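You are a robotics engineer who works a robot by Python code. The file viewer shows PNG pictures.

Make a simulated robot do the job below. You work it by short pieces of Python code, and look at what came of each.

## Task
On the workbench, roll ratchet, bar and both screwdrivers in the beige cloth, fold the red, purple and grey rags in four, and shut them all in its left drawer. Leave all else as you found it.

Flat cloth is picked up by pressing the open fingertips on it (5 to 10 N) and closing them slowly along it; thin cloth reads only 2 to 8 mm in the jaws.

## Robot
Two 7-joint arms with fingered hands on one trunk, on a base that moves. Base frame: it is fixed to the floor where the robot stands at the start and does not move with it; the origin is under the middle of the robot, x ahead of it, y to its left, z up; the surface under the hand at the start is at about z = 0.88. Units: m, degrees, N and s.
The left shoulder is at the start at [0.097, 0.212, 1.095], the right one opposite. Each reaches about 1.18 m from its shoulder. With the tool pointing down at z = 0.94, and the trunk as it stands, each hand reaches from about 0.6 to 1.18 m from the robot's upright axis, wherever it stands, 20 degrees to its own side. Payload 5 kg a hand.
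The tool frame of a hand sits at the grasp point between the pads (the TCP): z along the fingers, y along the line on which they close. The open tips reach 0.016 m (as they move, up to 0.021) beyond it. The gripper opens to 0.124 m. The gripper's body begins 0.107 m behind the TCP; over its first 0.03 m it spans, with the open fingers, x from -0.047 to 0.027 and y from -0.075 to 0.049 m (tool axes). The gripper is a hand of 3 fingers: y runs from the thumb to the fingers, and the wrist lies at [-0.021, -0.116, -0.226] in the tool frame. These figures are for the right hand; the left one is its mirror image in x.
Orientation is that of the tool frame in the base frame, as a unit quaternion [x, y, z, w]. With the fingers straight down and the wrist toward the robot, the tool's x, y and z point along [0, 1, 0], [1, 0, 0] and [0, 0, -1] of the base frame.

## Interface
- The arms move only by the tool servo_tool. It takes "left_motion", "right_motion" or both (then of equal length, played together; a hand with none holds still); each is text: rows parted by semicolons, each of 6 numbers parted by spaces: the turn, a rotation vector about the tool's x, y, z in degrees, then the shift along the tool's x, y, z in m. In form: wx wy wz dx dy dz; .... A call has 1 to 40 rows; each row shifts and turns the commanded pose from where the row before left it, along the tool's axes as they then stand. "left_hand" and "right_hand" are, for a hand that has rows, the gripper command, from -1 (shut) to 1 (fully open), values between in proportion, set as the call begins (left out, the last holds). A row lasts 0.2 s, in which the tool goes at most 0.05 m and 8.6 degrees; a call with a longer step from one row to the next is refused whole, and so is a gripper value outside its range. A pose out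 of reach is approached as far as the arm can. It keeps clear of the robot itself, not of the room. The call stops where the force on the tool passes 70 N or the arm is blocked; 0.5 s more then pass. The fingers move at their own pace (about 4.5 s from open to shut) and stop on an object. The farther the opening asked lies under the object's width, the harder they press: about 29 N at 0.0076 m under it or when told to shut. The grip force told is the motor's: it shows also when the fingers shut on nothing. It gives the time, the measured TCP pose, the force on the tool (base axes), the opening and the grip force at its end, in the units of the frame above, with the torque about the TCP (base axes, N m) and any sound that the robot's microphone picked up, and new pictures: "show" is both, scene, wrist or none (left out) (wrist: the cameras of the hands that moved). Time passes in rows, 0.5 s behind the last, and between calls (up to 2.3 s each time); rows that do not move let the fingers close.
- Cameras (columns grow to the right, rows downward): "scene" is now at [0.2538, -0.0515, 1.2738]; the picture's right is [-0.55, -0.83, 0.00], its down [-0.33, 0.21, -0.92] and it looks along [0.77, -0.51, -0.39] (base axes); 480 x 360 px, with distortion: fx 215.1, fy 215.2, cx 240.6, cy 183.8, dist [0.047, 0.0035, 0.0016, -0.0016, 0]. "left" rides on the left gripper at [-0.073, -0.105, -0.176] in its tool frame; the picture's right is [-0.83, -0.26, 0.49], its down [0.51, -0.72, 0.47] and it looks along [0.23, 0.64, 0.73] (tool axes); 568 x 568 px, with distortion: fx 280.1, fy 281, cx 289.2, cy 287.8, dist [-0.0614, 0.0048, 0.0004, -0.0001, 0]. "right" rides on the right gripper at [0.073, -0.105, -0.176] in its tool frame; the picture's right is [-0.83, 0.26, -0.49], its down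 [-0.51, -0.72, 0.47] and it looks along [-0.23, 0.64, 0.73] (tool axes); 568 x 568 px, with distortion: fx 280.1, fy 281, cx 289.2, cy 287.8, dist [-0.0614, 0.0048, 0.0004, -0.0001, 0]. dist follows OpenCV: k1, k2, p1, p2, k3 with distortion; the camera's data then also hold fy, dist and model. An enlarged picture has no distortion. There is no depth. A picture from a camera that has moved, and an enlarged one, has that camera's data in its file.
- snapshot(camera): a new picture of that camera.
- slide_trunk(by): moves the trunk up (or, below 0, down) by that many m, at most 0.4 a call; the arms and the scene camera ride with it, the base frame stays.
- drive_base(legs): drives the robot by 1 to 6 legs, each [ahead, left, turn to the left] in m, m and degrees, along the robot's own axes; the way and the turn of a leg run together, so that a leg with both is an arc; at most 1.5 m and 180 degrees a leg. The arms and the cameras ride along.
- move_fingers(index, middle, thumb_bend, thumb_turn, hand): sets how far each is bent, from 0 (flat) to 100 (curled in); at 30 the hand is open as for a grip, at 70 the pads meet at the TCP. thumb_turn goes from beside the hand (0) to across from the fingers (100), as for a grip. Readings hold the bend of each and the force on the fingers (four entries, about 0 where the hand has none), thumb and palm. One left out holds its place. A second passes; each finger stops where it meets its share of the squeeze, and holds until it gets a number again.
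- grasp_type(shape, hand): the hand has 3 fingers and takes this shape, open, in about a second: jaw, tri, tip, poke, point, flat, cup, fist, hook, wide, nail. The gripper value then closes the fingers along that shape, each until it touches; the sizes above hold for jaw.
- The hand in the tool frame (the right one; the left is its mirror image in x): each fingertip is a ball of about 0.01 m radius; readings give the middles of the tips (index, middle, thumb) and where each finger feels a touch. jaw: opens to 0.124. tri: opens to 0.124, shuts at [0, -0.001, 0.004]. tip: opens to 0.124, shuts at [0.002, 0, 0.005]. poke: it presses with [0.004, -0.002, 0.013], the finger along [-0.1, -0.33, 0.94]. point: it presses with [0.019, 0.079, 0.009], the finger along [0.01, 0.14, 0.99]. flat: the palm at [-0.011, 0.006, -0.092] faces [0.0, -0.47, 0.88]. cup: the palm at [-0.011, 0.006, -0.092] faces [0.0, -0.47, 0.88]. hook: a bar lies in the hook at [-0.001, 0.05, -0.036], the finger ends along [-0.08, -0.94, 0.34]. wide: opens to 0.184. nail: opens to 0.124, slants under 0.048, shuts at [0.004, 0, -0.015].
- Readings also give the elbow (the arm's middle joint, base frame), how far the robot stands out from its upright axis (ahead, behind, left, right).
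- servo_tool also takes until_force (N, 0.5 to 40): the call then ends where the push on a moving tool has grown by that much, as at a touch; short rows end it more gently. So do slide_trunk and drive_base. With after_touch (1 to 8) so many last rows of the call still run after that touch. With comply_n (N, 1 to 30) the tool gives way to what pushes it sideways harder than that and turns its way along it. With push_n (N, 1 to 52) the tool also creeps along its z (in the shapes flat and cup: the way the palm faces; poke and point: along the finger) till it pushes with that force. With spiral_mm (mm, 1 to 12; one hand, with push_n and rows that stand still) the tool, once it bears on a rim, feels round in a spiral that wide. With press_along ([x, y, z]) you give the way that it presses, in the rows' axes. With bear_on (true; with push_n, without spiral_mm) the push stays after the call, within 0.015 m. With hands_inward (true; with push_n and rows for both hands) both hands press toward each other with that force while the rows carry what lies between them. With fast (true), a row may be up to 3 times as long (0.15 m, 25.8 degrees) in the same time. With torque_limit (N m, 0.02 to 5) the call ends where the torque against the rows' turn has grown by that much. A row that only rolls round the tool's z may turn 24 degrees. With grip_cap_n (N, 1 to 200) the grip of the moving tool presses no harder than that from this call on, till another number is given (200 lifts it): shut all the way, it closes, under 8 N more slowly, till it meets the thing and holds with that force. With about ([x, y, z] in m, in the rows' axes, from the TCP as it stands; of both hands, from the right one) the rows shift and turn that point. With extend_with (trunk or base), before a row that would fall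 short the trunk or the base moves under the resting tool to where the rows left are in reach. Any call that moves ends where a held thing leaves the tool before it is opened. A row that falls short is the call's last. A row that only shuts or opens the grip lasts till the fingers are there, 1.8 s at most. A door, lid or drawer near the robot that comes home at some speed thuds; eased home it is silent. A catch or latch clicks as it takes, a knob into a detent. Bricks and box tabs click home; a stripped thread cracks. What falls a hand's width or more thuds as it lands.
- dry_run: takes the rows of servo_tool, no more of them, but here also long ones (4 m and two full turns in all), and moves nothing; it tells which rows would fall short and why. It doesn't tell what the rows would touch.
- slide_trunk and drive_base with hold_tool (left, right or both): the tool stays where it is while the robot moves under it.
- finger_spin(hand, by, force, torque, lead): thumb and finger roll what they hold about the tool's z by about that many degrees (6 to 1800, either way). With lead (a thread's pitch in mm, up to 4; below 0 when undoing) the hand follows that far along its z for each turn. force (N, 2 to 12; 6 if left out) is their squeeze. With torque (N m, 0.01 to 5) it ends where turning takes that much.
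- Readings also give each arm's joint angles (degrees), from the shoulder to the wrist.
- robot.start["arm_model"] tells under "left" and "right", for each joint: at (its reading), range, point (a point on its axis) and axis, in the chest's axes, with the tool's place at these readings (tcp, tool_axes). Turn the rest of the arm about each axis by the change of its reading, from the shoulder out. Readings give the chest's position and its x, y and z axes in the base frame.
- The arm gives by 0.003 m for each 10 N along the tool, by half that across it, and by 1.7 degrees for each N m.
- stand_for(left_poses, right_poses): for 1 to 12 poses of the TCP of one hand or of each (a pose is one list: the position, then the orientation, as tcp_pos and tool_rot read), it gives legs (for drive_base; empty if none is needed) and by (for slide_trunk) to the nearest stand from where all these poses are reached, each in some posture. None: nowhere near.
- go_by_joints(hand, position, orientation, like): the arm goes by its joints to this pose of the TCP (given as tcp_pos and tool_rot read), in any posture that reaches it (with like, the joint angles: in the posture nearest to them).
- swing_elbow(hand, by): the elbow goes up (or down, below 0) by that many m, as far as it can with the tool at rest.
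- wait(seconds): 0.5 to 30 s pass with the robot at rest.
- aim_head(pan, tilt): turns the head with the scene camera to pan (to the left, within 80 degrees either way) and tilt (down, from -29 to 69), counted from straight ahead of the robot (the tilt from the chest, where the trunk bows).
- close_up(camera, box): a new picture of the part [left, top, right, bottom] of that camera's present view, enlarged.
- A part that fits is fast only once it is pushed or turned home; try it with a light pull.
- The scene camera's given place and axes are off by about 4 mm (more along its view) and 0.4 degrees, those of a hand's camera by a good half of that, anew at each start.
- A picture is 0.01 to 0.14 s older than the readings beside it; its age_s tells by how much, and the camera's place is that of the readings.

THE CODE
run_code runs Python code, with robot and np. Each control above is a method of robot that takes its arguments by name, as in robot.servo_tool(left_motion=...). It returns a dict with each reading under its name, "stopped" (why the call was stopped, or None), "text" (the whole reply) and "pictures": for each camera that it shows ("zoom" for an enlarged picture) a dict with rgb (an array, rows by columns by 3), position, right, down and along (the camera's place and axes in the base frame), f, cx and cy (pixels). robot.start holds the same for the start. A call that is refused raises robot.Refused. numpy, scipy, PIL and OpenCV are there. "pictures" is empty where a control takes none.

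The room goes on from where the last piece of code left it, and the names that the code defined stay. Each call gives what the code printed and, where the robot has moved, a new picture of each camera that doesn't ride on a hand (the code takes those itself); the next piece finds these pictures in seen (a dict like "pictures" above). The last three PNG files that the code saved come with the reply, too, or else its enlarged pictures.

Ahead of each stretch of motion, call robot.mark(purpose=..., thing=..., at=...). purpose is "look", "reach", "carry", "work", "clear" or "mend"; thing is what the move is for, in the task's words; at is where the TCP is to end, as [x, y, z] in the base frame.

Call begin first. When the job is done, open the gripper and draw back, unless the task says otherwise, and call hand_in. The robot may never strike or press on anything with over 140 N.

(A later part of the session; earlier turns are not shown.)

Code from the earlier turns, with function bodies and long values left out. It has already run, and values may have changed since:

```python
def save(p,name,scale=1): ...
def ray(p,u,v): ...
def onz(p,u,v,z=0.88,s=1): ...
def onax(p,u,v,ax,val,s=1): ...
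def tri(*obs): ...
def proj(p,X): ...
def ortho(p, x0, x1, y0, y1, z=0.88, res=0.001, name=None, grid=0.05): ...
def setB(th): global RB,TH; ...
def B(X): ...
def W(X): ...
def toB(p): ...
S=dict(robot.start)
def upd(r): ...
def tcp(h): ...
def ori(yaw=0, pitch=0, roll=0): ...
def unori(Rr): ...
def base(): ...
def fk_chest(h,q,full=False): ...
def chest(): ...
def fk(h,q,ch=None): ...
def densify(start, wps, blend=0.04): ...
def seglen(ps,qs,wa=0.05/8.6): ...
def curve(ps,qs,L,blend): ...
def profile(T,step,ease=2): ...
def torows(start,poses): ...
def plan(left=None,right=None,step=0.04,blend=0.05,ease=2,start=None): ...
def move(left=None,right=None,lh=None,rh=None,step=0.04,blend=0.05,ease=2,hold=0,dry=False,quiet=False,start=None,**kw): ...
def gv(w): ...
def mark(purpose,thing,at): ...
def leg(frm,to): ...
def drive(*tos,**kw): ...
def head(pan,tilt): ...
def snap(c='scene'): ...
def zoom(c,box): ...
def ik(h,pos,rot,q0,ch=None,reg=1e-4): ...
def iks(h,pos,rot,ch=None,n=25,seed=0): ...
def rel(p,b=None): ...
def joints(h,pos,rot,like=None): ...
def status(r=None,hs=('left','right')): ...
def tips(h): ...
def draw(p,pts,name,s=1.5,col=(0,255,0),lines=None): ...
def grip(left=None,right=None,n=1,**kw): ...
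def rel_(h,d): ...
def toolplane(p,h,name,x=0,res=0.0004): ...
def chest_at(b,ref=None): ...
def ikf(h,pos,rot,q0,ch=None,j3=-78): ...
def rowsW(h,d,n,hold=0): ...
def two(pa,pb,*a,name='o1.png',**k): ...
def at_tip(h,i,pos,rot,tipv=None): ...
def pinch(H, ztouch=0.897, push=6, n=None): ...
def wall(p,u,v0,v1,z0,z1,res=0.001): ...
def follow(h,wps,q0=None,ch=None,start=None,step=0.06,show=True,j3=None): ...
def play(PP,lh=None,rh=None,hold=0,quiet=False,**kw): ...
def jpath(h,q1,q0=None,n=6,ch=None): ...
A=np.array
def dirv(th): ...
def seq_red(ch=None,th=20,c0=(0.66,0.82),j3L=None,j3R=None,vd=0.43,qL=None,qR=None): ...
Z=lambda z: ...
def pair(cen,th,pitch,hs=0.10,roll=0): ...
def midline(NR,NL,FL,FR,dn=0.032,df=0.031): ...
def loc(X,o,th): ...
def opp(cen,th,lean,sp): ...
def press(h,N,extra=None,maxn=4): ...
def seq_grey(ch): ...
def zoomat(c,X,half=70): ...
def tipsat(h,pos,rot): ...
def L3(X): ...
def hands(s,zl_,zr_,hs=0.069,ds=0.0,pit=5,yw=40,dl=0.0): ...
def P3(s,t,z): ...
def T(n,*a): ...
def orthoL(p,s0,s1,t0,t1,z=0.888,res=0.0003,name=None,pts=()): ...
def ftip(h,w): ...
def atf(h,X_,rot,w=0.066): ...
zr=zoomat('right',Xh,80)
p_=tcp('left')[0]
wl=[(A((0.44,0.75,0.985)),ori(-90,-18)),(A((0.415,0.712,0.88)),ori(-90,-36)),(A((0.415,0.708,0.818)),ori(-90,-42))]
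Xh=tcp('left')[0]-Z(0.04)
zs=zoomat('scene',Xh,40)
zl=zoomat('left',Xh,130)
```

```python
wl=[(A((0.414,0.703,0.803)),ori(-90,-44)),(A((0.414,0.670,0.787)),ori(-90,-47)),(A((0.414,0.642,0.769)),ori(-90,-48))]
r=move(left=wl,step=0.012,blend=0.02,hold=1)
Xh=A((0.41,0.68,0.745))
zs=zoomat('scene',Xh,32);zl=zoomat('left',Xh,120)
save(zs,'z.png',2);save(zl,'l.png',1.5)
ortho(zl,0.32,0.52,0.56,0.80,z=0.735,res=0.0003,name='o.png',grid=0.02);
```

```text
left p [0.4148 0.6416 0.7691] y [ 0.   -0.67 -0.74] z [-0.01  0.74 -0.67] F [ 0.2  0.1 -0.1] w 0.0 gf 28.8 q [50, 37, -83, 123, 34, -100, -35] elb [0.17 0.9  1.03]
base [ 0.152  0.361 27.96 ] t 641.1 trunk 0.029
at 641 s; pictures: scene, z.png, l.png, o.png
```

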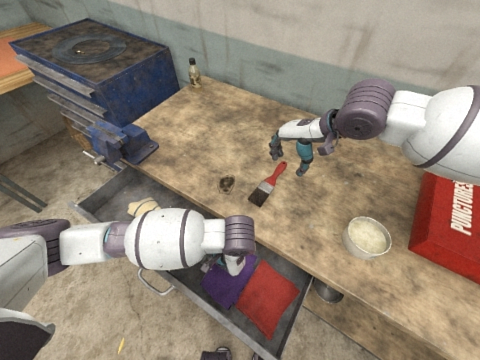

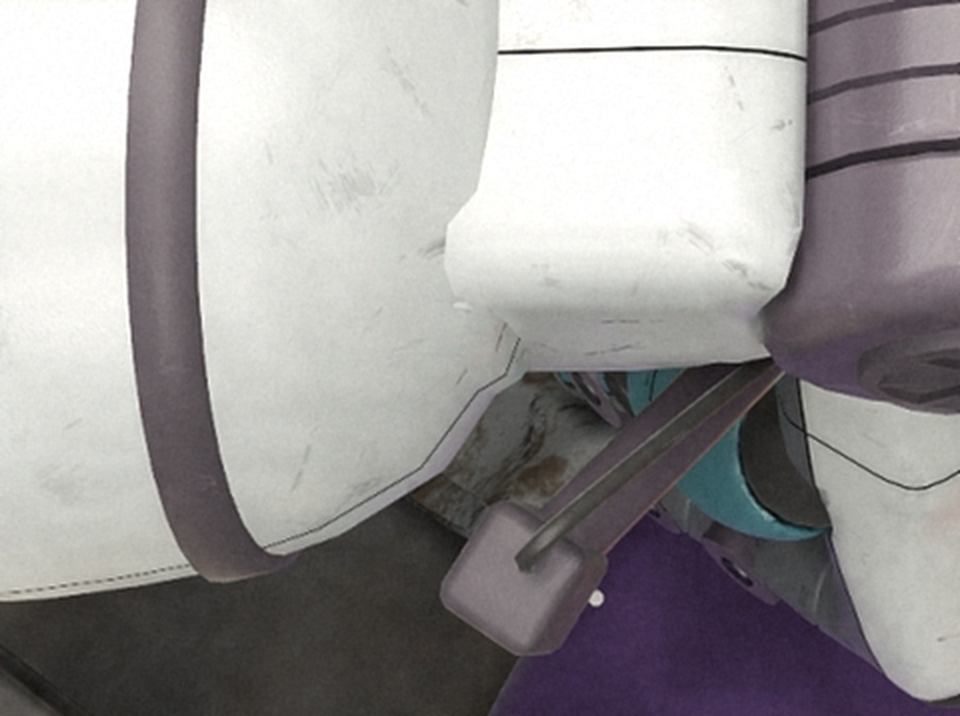

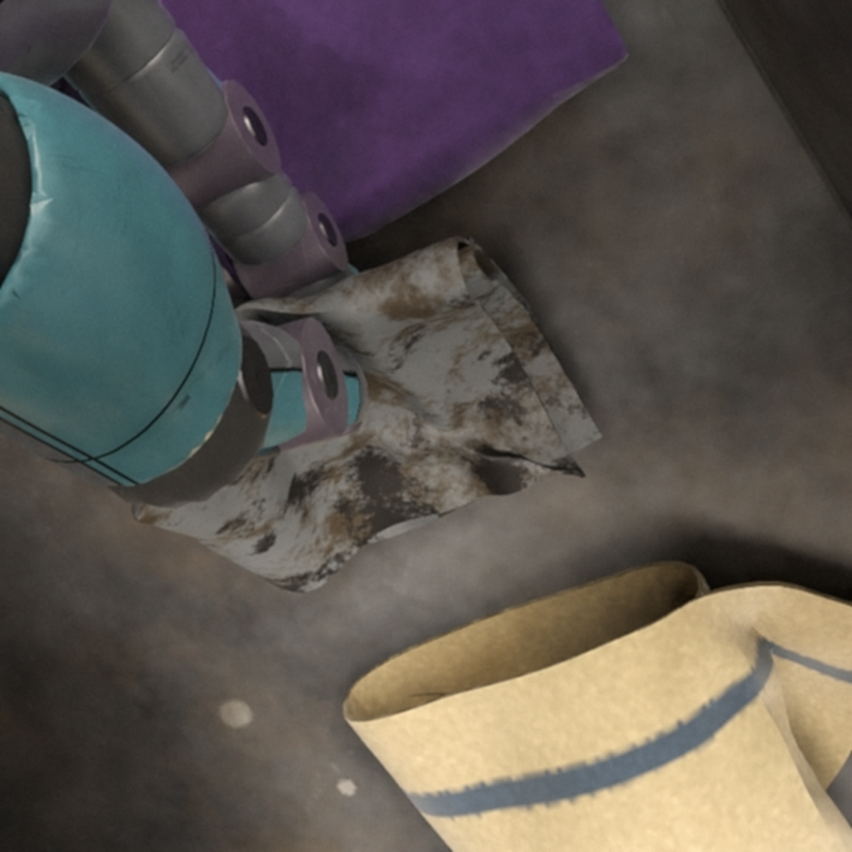

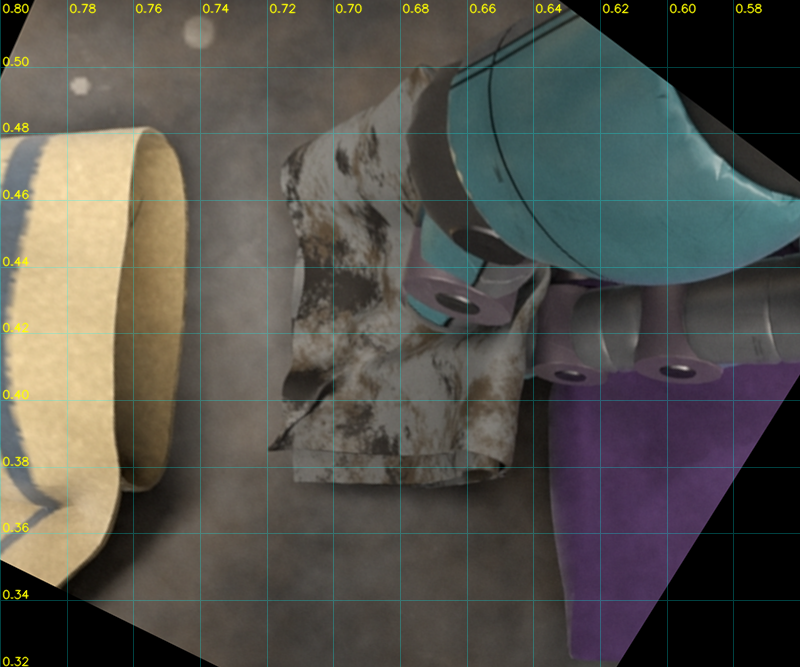

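```python
p_,q_=tcp('left')
mark('clear','grey rag',p_+A((0,-0.02,0.06)))
r=move(left=[(p_+A((0,0.002,-0.005)),None)],step=0.005,ease=0,quiet=True)
r=upd(robot.move_fingers(thumb_bend=56,hand='left'));status(r,('left',));print(S['left_fingertips'])
save(zoomat('left',Xh,120),'l0.png',1.5)
p_,q_=tcp('left')
r=move(left=[(p_+A((0,-0.03,0.012)),ori(-90,-46)),(p_+A((0,-0.03,0.06)),ori(-85,-30))],step=0.012,blend=0.015,ease=1)
zl=zoomat('left',Xh,110);save(zl,'l.png',1.5)
ortho(zl,0.32,0.52,0.56,0.80,z=0.735,res=0.0003,name='o.png',grid=0.02);
```

```text
+ left_mean force : [0.24, 0.14, 0.06]
  + right_mean force : [-0.15, -0.07, 0.27]
left p [0.4146 0.6433 0.7641] y [ 0.   -0.67 -0.74] z [-0.01  0.74 -0.67] F [0.2 0.1 0. ] w 0.0072 gf 0.1 q [49, 37, -83, 123, 34, -99, -35] elb [0.17 0.9  1.03]
base [ 0.152  0.361 27.96 ] t 642.9 trunk 0.029
[[-0.007, -0.0181, -0.0052], [0.015, -0.0066, -0.0016], [0.0064, -0.0341, 0.0031]]
left p [0.414  0.6135 0.824 ] y [ 0.07 -0.86 -0.5 ] z [-0.04  0.5  -0.87] F [ 0.5  0.1 -0.2] w 0.0072 gf 0.1 q [49, 42, -73, 130, 50, -91, -34] elb [0.14 0.93 1.05]
base [ 0.152  0.361 27.96 ] t 646.0 trunk 0.029
at 646 s; pictures: scene, l0.png, l.png, o.png
```

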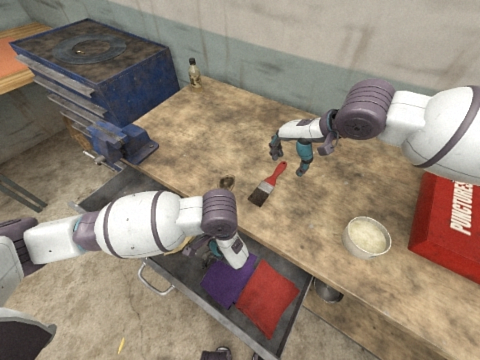

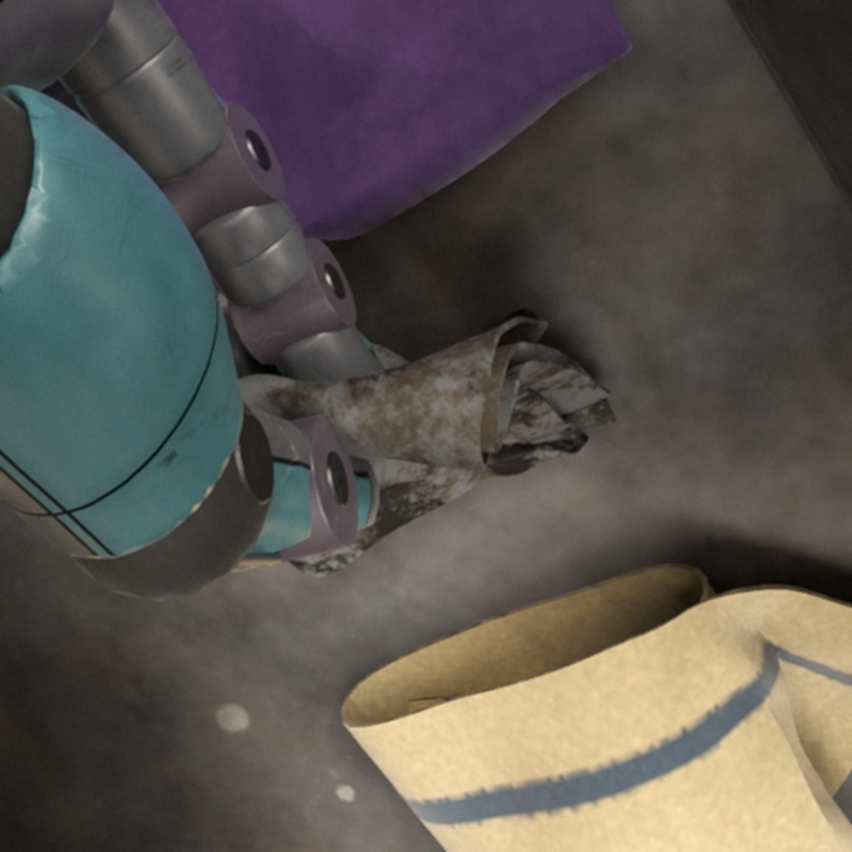

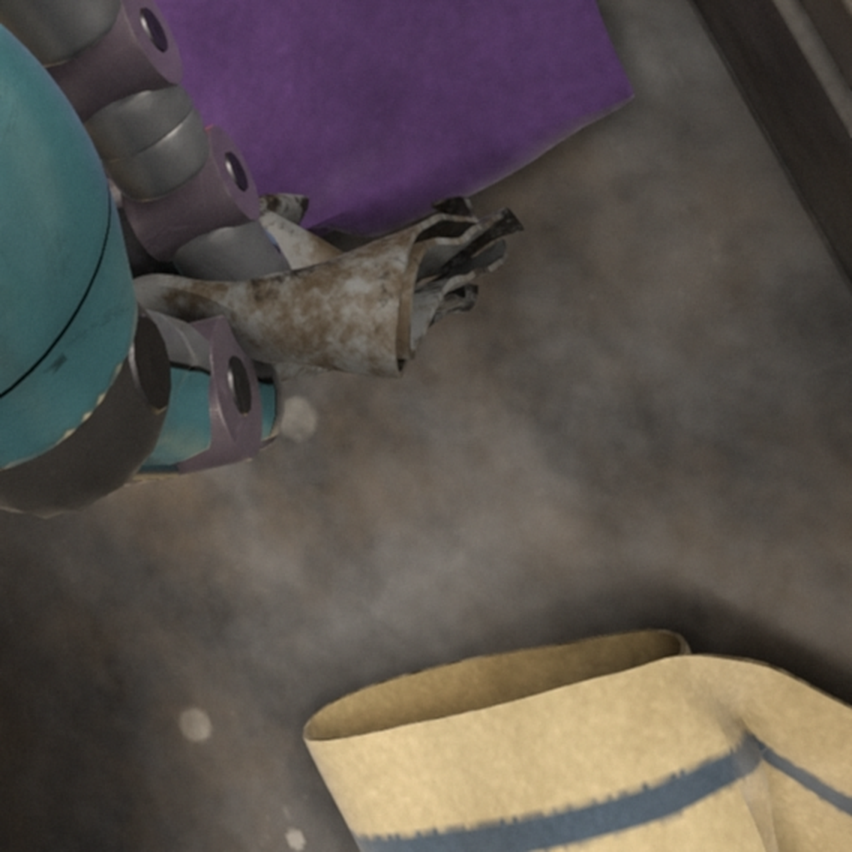

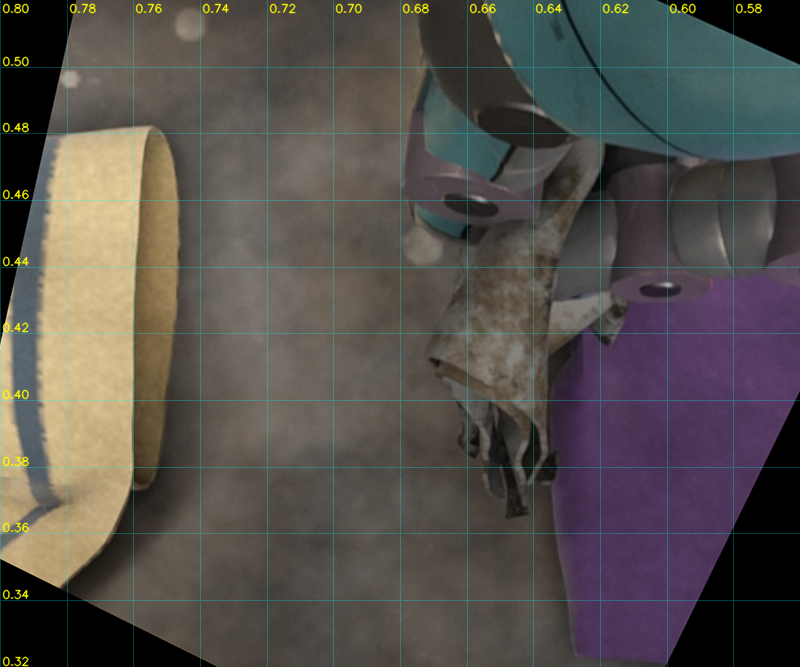

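```python
print(S['left_fingertips'],S['left_bend'],S['left_finger forces'],[np.round(t,3) for t in tips('left')])
Xq=tcp('left')[0]+A((0,0.02,-0.03))
zs=zoomat('scene',Xq,30);zl=zoomat('left',Xq,70)
save(zs,'z.png',2);save(zl,'l.png',1.5);save(snap('right'),'r.png',1.5)
```

```text
[[-0.007, -0.0181, -0.0052], [0.015, -0.0066, -0.0016], [0.0064, -0.0341, 0.0031]] [76.0, 74.0, 60.0, 100.0] [0.0, 0.0, 0.0, 0.0, 0.1, 0.0] [array([0.406, 0.626, 0.838]), array([0.428, 0.62 , 0.829]), array([0.418, 0.645, 0.838])]
at 647 s; pictures: z.png, l.png, r.png
```

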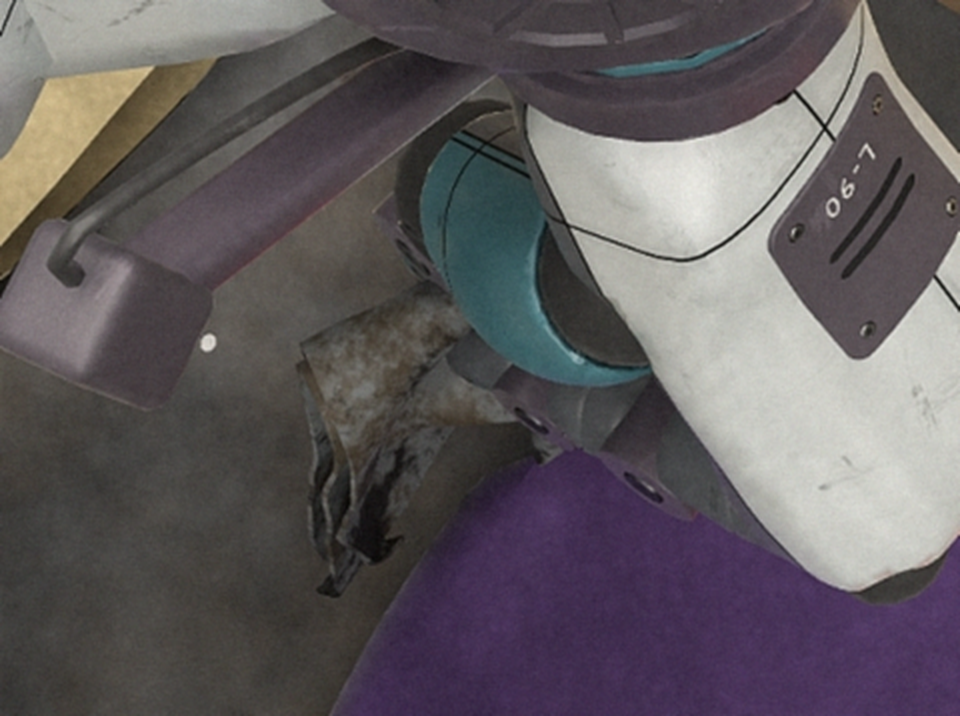

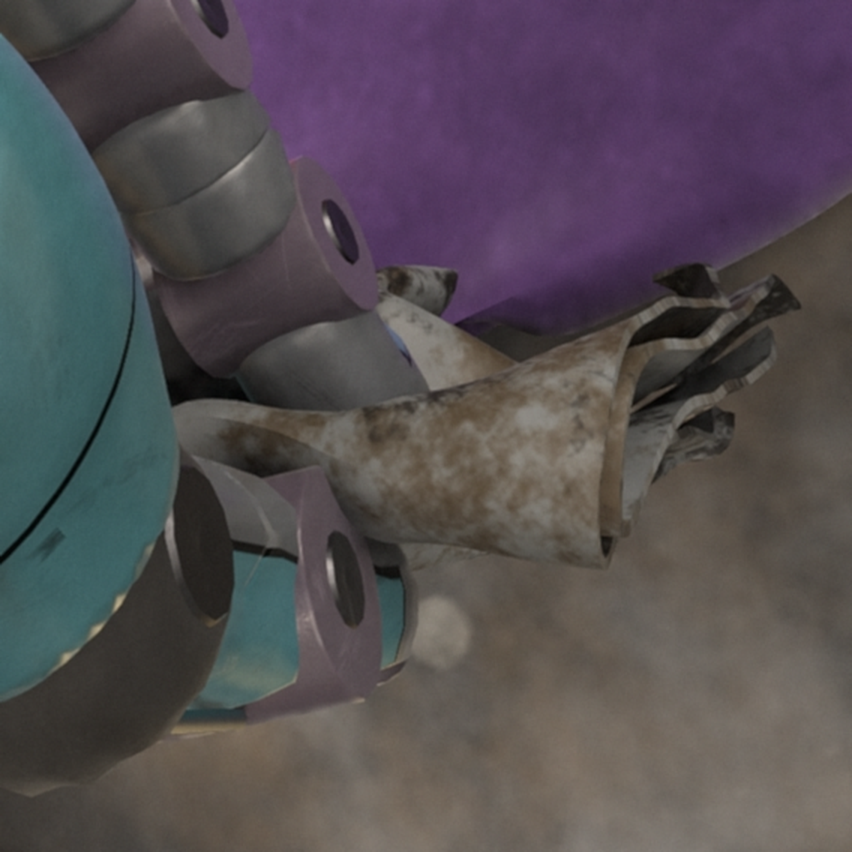

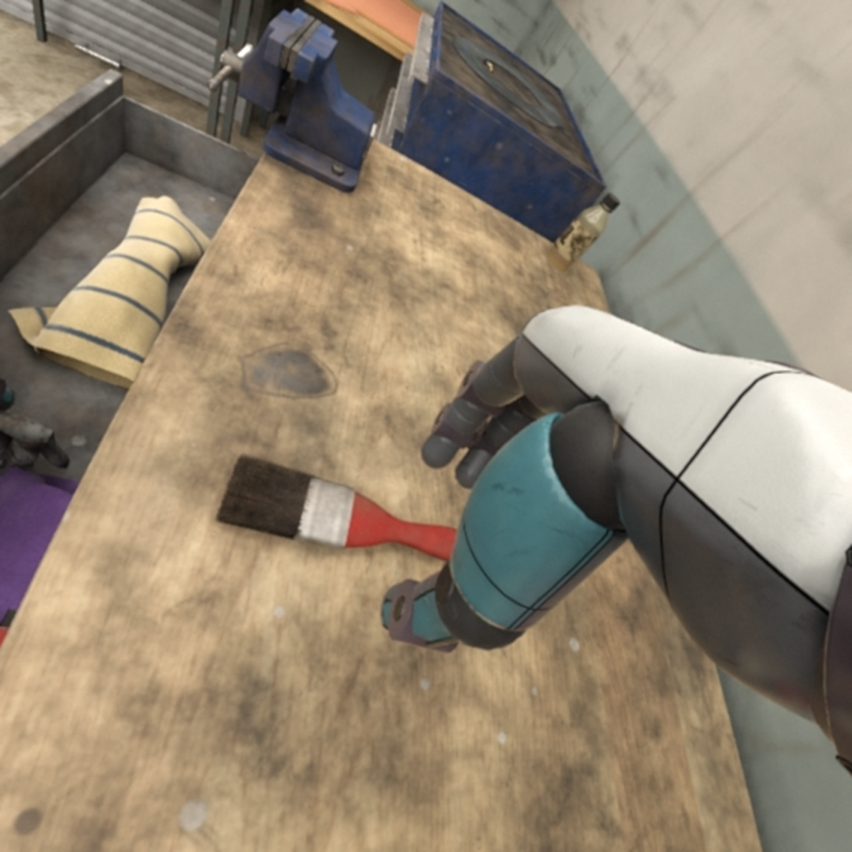

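```python
mark('mend','grey rag',(0.414,0.64,0.758))
wl=[(A((0.414,0.68,0.815)),ori(-90,-40)),(A((0.414,0.708,0.806)),ori(-90,-44))]
r=move(left=wl,step=0.02,blend=0.02,ease=1)
save(zoomat('left',(0.41,0.72,0.76),110),'l0.png',1.5)
wl=[(A((0.414,0.700,0.786)),ori(-90,-45)),(A((0.414,0.670,0.772)),ori(-90,-46)),(A((0.414,0.642,0.758)),ori(-90,-46))]
r=move(left=wl,step=0.012,blend=0.02,ease=1,hold=1)
zl=zoomat('left',Xh,110);save(zl,'l.png',1.5)
ortho(zl,0.32,0.52,0.56,0.80,z=0.735,res=0.0003,name='o.png',grid=0.02);print([np.round(t,3) for t in tips('left')])
```

```text
left p [0.414  0.7084 0.8062] y [ 0.   -0.72 -0.7 ] z [-0.    0.7  -0.72] F [ 0.3  0.1 -0.2] w 0.0072 gf 0.0 q [52, 46, -78, 127, 42, -95, -41] elb [0.13 0.95 1.08]
base [ 0.152  0.361 27.96 ] t 648.8 trunk 0.029
left p [0.4143 0.6411 0.7576] y [-0.   -0.7  -0.71] z [ 0.    0.71 -0.7 ] F [ 0.2  0.3 -0.4] w 0.0072 gf 0.1 q [48, 38, -82, 123, 34, -97, -37] elb [0.16 0.9  1.03]
base [ 0.152  0.361 27.96 ] t 651.3 trunk 0.029
[array([0.407, 0.65 , 0.774]), array([0.429, 0.645, 0.763]), array([0.421, 0.667, 0.78 ])]
at 651 s; pictures: scene, l0.png, l.png, o.png
```

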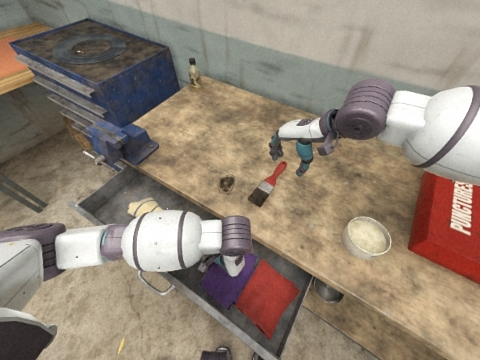

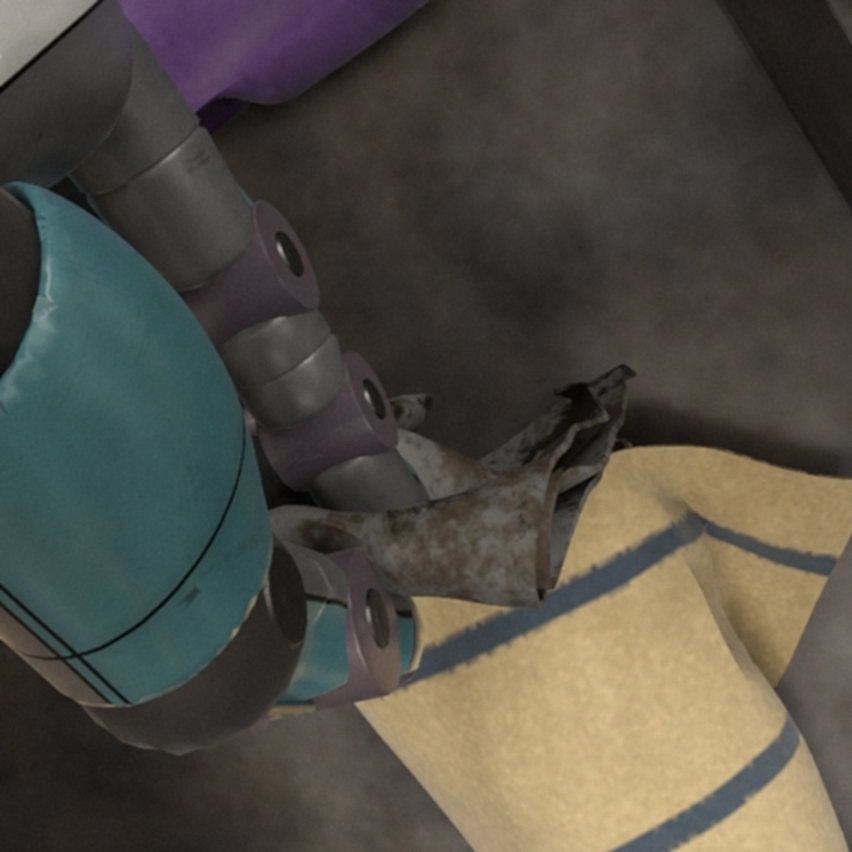

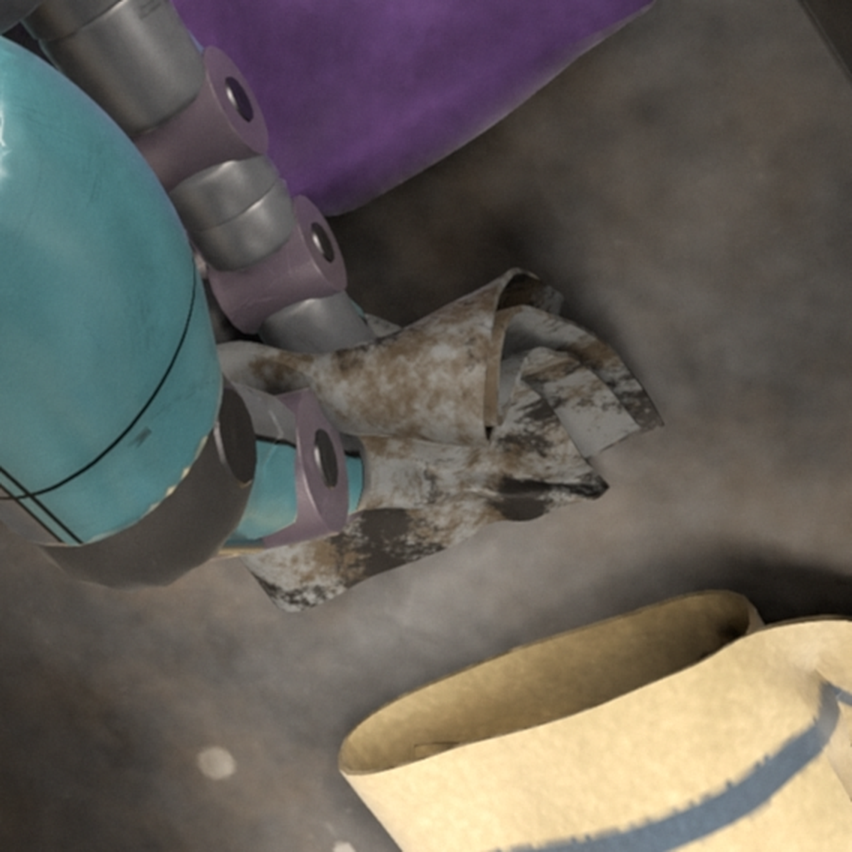

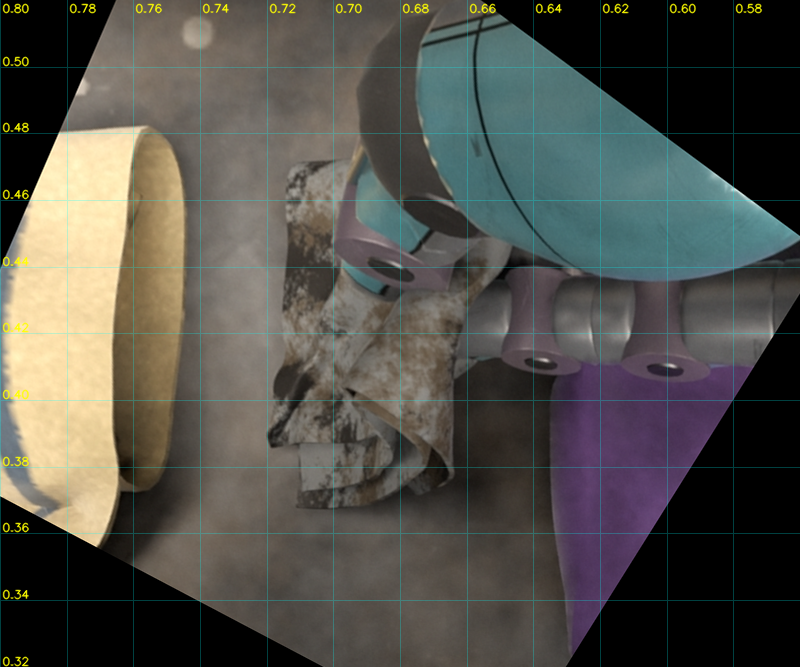

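```python
p_=tcp('left')[0]
r=move(left=[(p_+A((0,0.002,0.008)),None)],step=0.008,ease=0,quiet=True)
r=upd(robot.move_fingers(index=68,middle=68,thumb_bend=69,hand='left'));status(r,('left',));print(S['left_fingertips'],S['left_bend'],S['left_finger forces'])
zl=zoomat('left',Xh,110);save(zl,'l.png',1.5)
ortho(zl,0.32,0.52,0.56,0.80,z=0.735,res=0.0003,name='o.png',grid=0.02);print([np.round(t,3) for t in tips('left')])
```

```text
+ left_mean force : [0.14, 0.14, -0.23]
  + right_mean force : [-0.47, -0.14, 0.08]
left p [0.414  0.6435 0.7657] y [-0.   -0.7  -0.71] z [ 0.01  0.71 -0.7 ] F [ 0.1  0.2 -0.1] w 0.0126 gf 0.0 q [48, 38, -82, 124, 35, -97, -37] elb [0.16 0.91 1.03]
base [ 0.152  0.361 27.96 ] t 653.4 trunk 0.029
[[-0.0074, 0.0115, 0.0049], [0.0158, 0.012, 0.0044], [0.0027, -0.0132, 0.0041]] [69.0, 68.0, 70.0, 100.0] [0.0, 0.0, 0.0, 0.0, 0.0, 0.1]
[array([0.407, 0.639, 0.754]), array([0.43 , 0.638, 0.754]), array([0.417, 0.656, 0.772])]
at 653 s; pictures: scene, l.png, o.png
```

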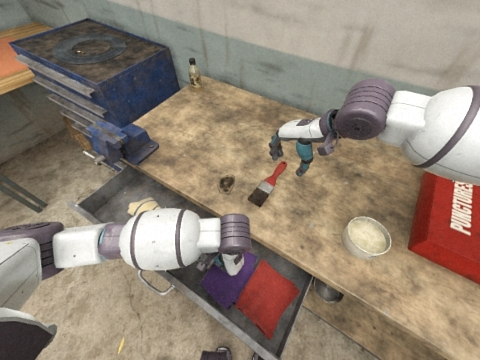

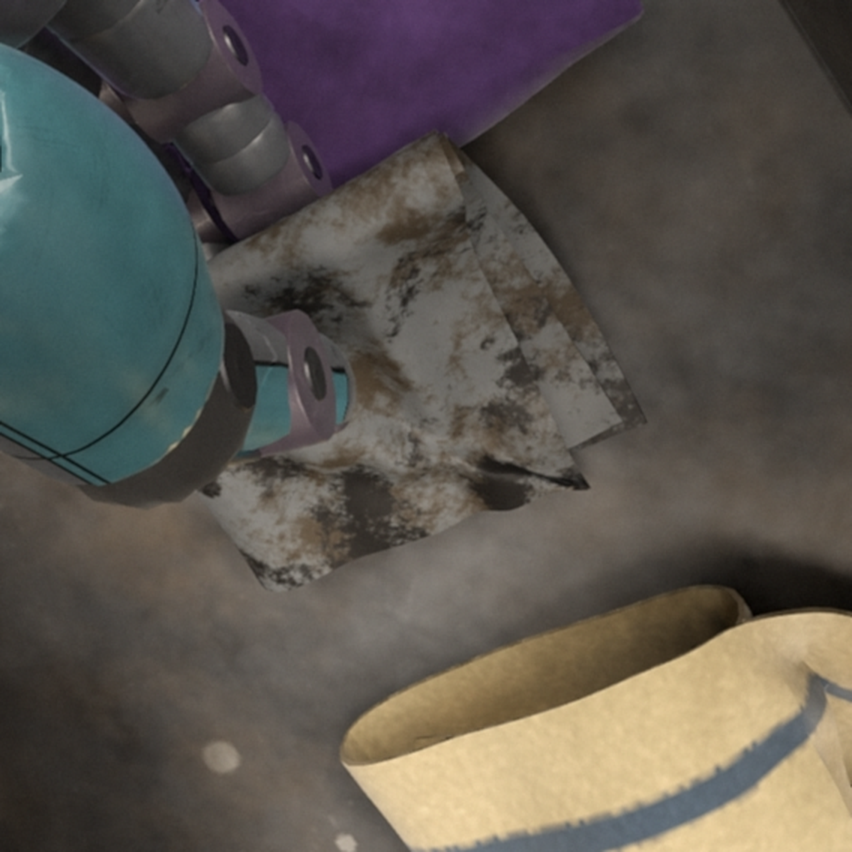

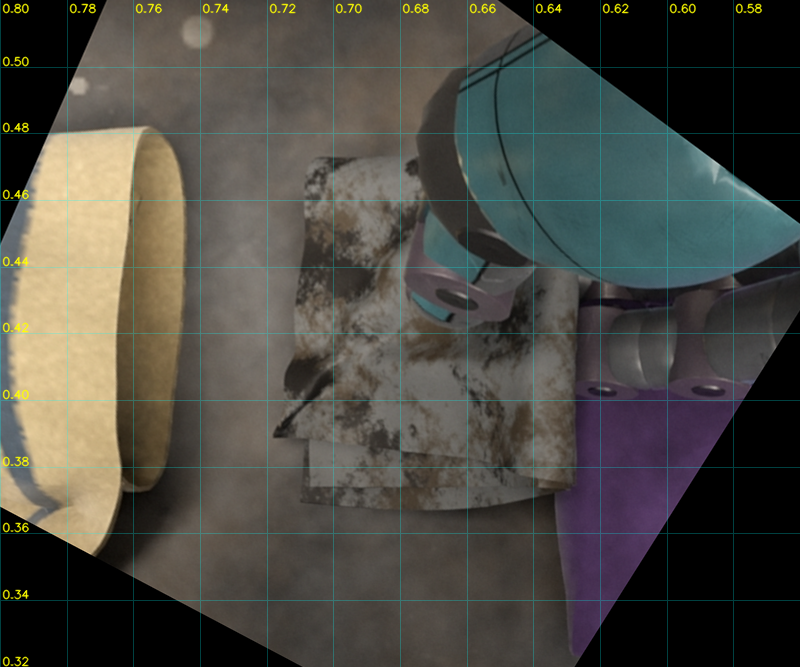

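```python
p_=tcp('left')[0]
mark('clear','grey rag',p_+A((0,-0.04,0.015)))
r=upd(robot.move_fingers(index=68,middle=68,thumb_bend=58,hand='left'));print(S['left_fingertips'])
r=move(left=[(p_+A((0,-0.04,0.008)),None)],step=0.012,ease=1)
zl=zoomat('left',Xh,110);save(zl,'l.png',1.5)
ortho(zl,0.32,0.52,0.56,0.80,z=0.735,res=0.0003,name='o.png',grid=0.02);print([np.round(t,3) for t in tips('left')])
```

```text
[[-0.008, 0.0132, 0.0049], [0.0158, 0.012, 0.0044], [0.0046, -0.03, 0.0025]]
left p [0.4146 0.6027 0.7735] y [-0.   -0.7  -0.71] z [ 0.01  0.71 -0.7 ] F [ 0.3  0.3 -0.2] w 0.0302 gf 0.0 q [48, 34, -82, 124, 34, -101, -34] elb [0.18 0.88 1.01]
base [ 0.152  0.361 27.96 ] t 655.6 trunk 0.029
[array([0.407, 0.597, 0.761]), array([0.43 , 0.597, 0.762]), array([0.419, 0.625, 0.793])]
at 656 s; pictures: scene, l.png, o.png
```

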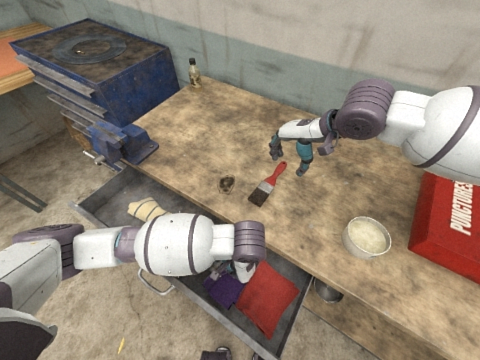

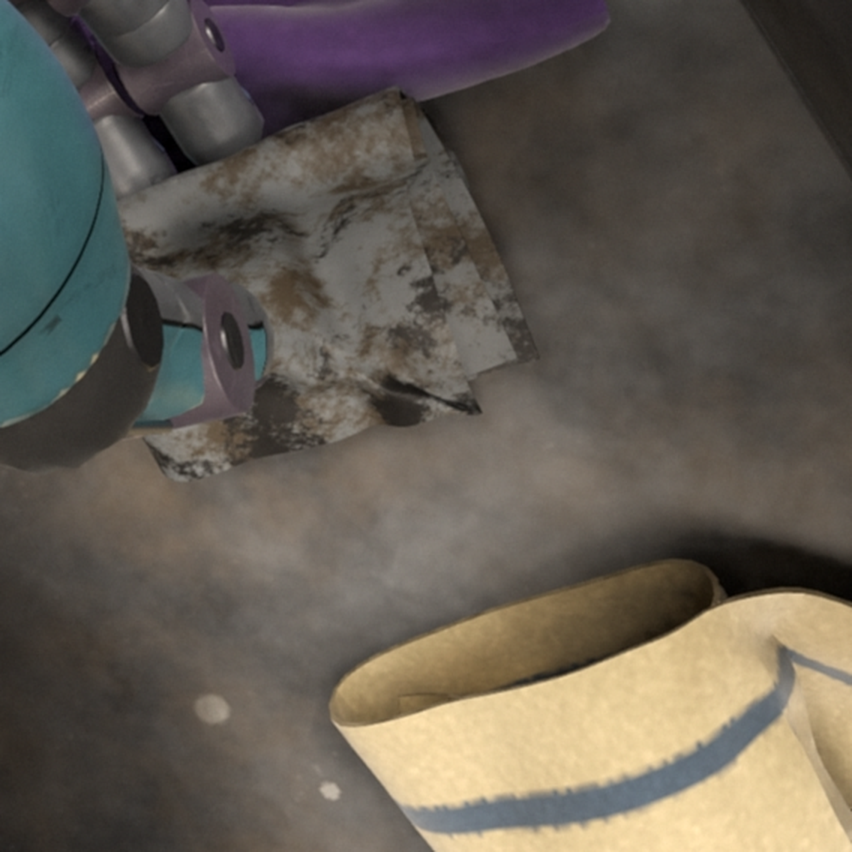

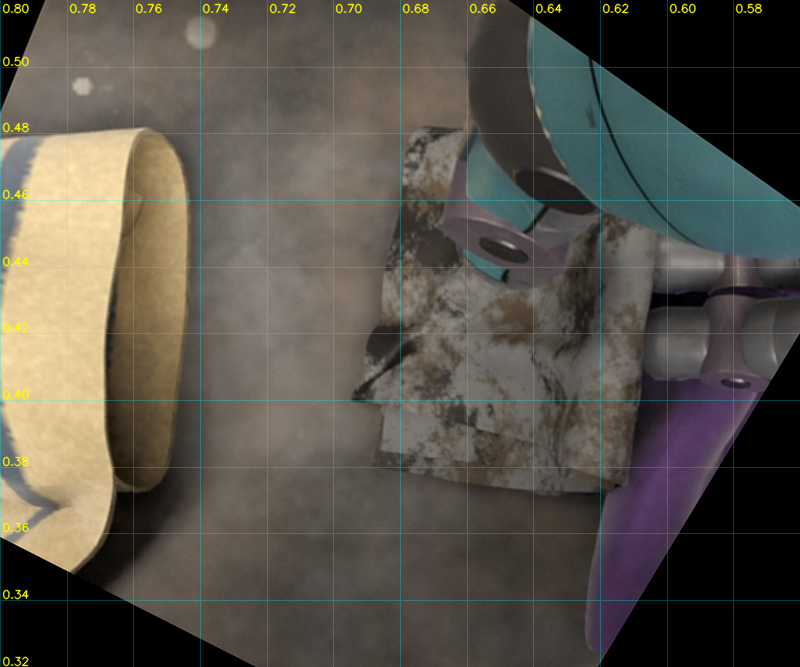

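```python
save(zoomat('left',(0.41,0.60,0.75),70),'l.png',1.5);save(snap('left'),'l0.png',1.5);save(zoomat('scene',(0.39,0.56,0.745),40),'z.png',2)
```

```text
at 656 s; pictures: l.png, l0.png, z.png
```

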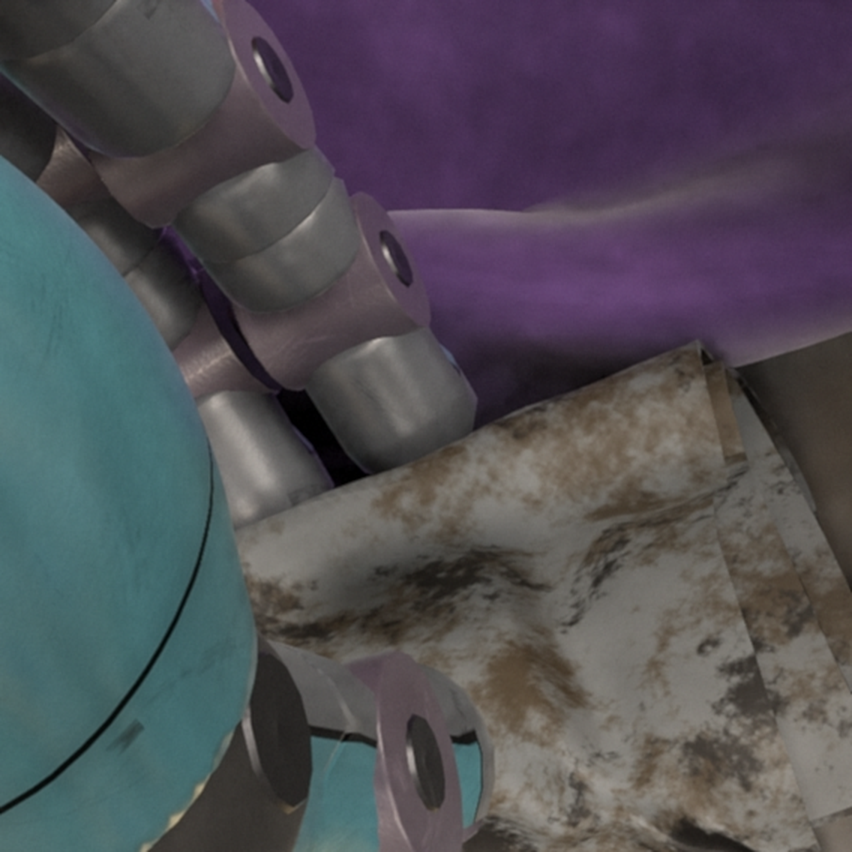

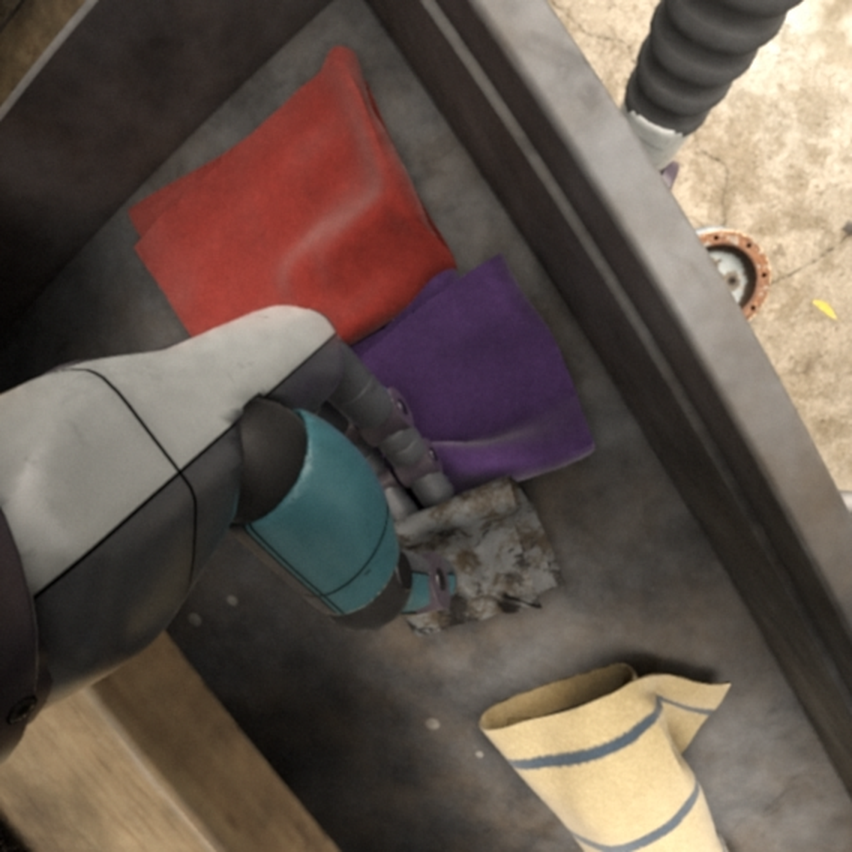

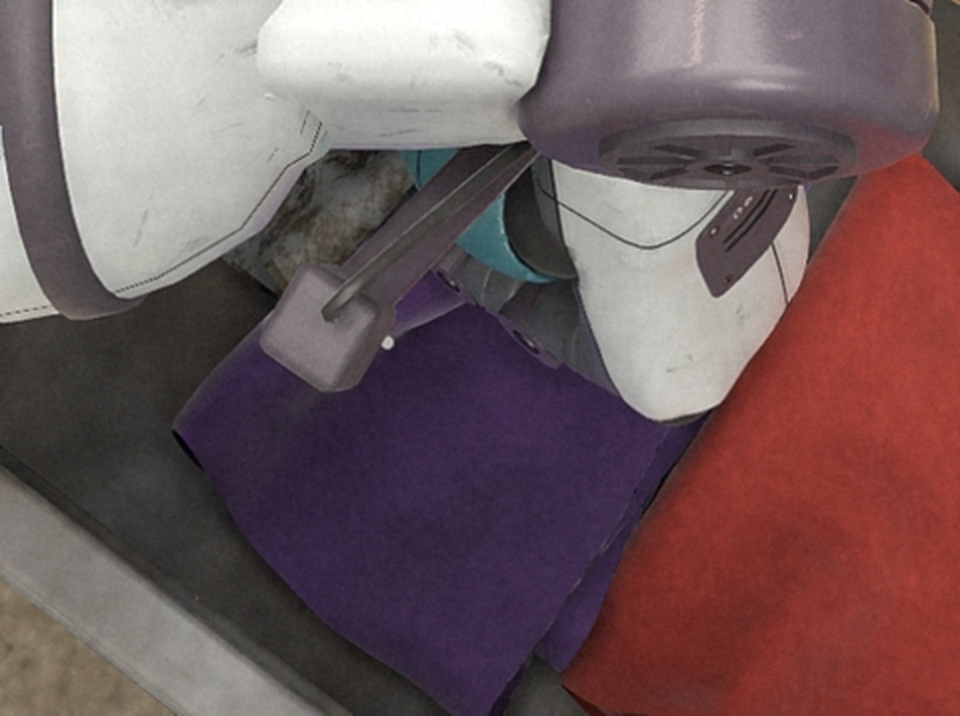

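```python
tv=A((0.004,0.0125,0.0047));p_,q_=tcp('left');t0=p_+q_.apply(tv)
def atv(X_,rot): return (A(X_)-rot.apply(tv),rot)
wl=[atv(t0+A((0,-0.006,0.012)),ori(-90,-36)),atv(t0+A((0,-0.008,0.04)),ori(-88,-24)),atv(t0+A((0.0,0.03,0.065)),ori(-75,-8))]
r=move(left=wl,step=0.012,blend=0.015,ease=1)
zl=zoomat('left',(0.41,0.61,0.74),150);zs=zoomat('scene',(0.41,0.60,0.74),55);save(zl,'l.png',1.5);save(zs,'z.png',2)
ortho(zl,0.30,0.53,0.47,0.78,z=0.735,res=0.00035,name='o.png',grid=0.02);print([np.round(t,3) for t in tips('left')])
```

```text
left p [0.4107 0.6372 0.8333] y [ 0.26 -0.95 -0.15] z [-0.04  0.14 -0.99] F [ 0.8  0.3 -0.1] w 0.0302 gf 0.0 q [41, 55, -61, 129, 68, -68, -42] elb [0.04 0.96 1.09]
base [ 0.152  0.361 27.96 ] t 660.3 trunk 0.029
[array([0.406, 0.623, 0.827]), array([0.43 , 0.629, 0.826]), array([0.407, 0.667, 0.835])]
at 660 s; pictures: scene, l.png, z.png, o.png
```

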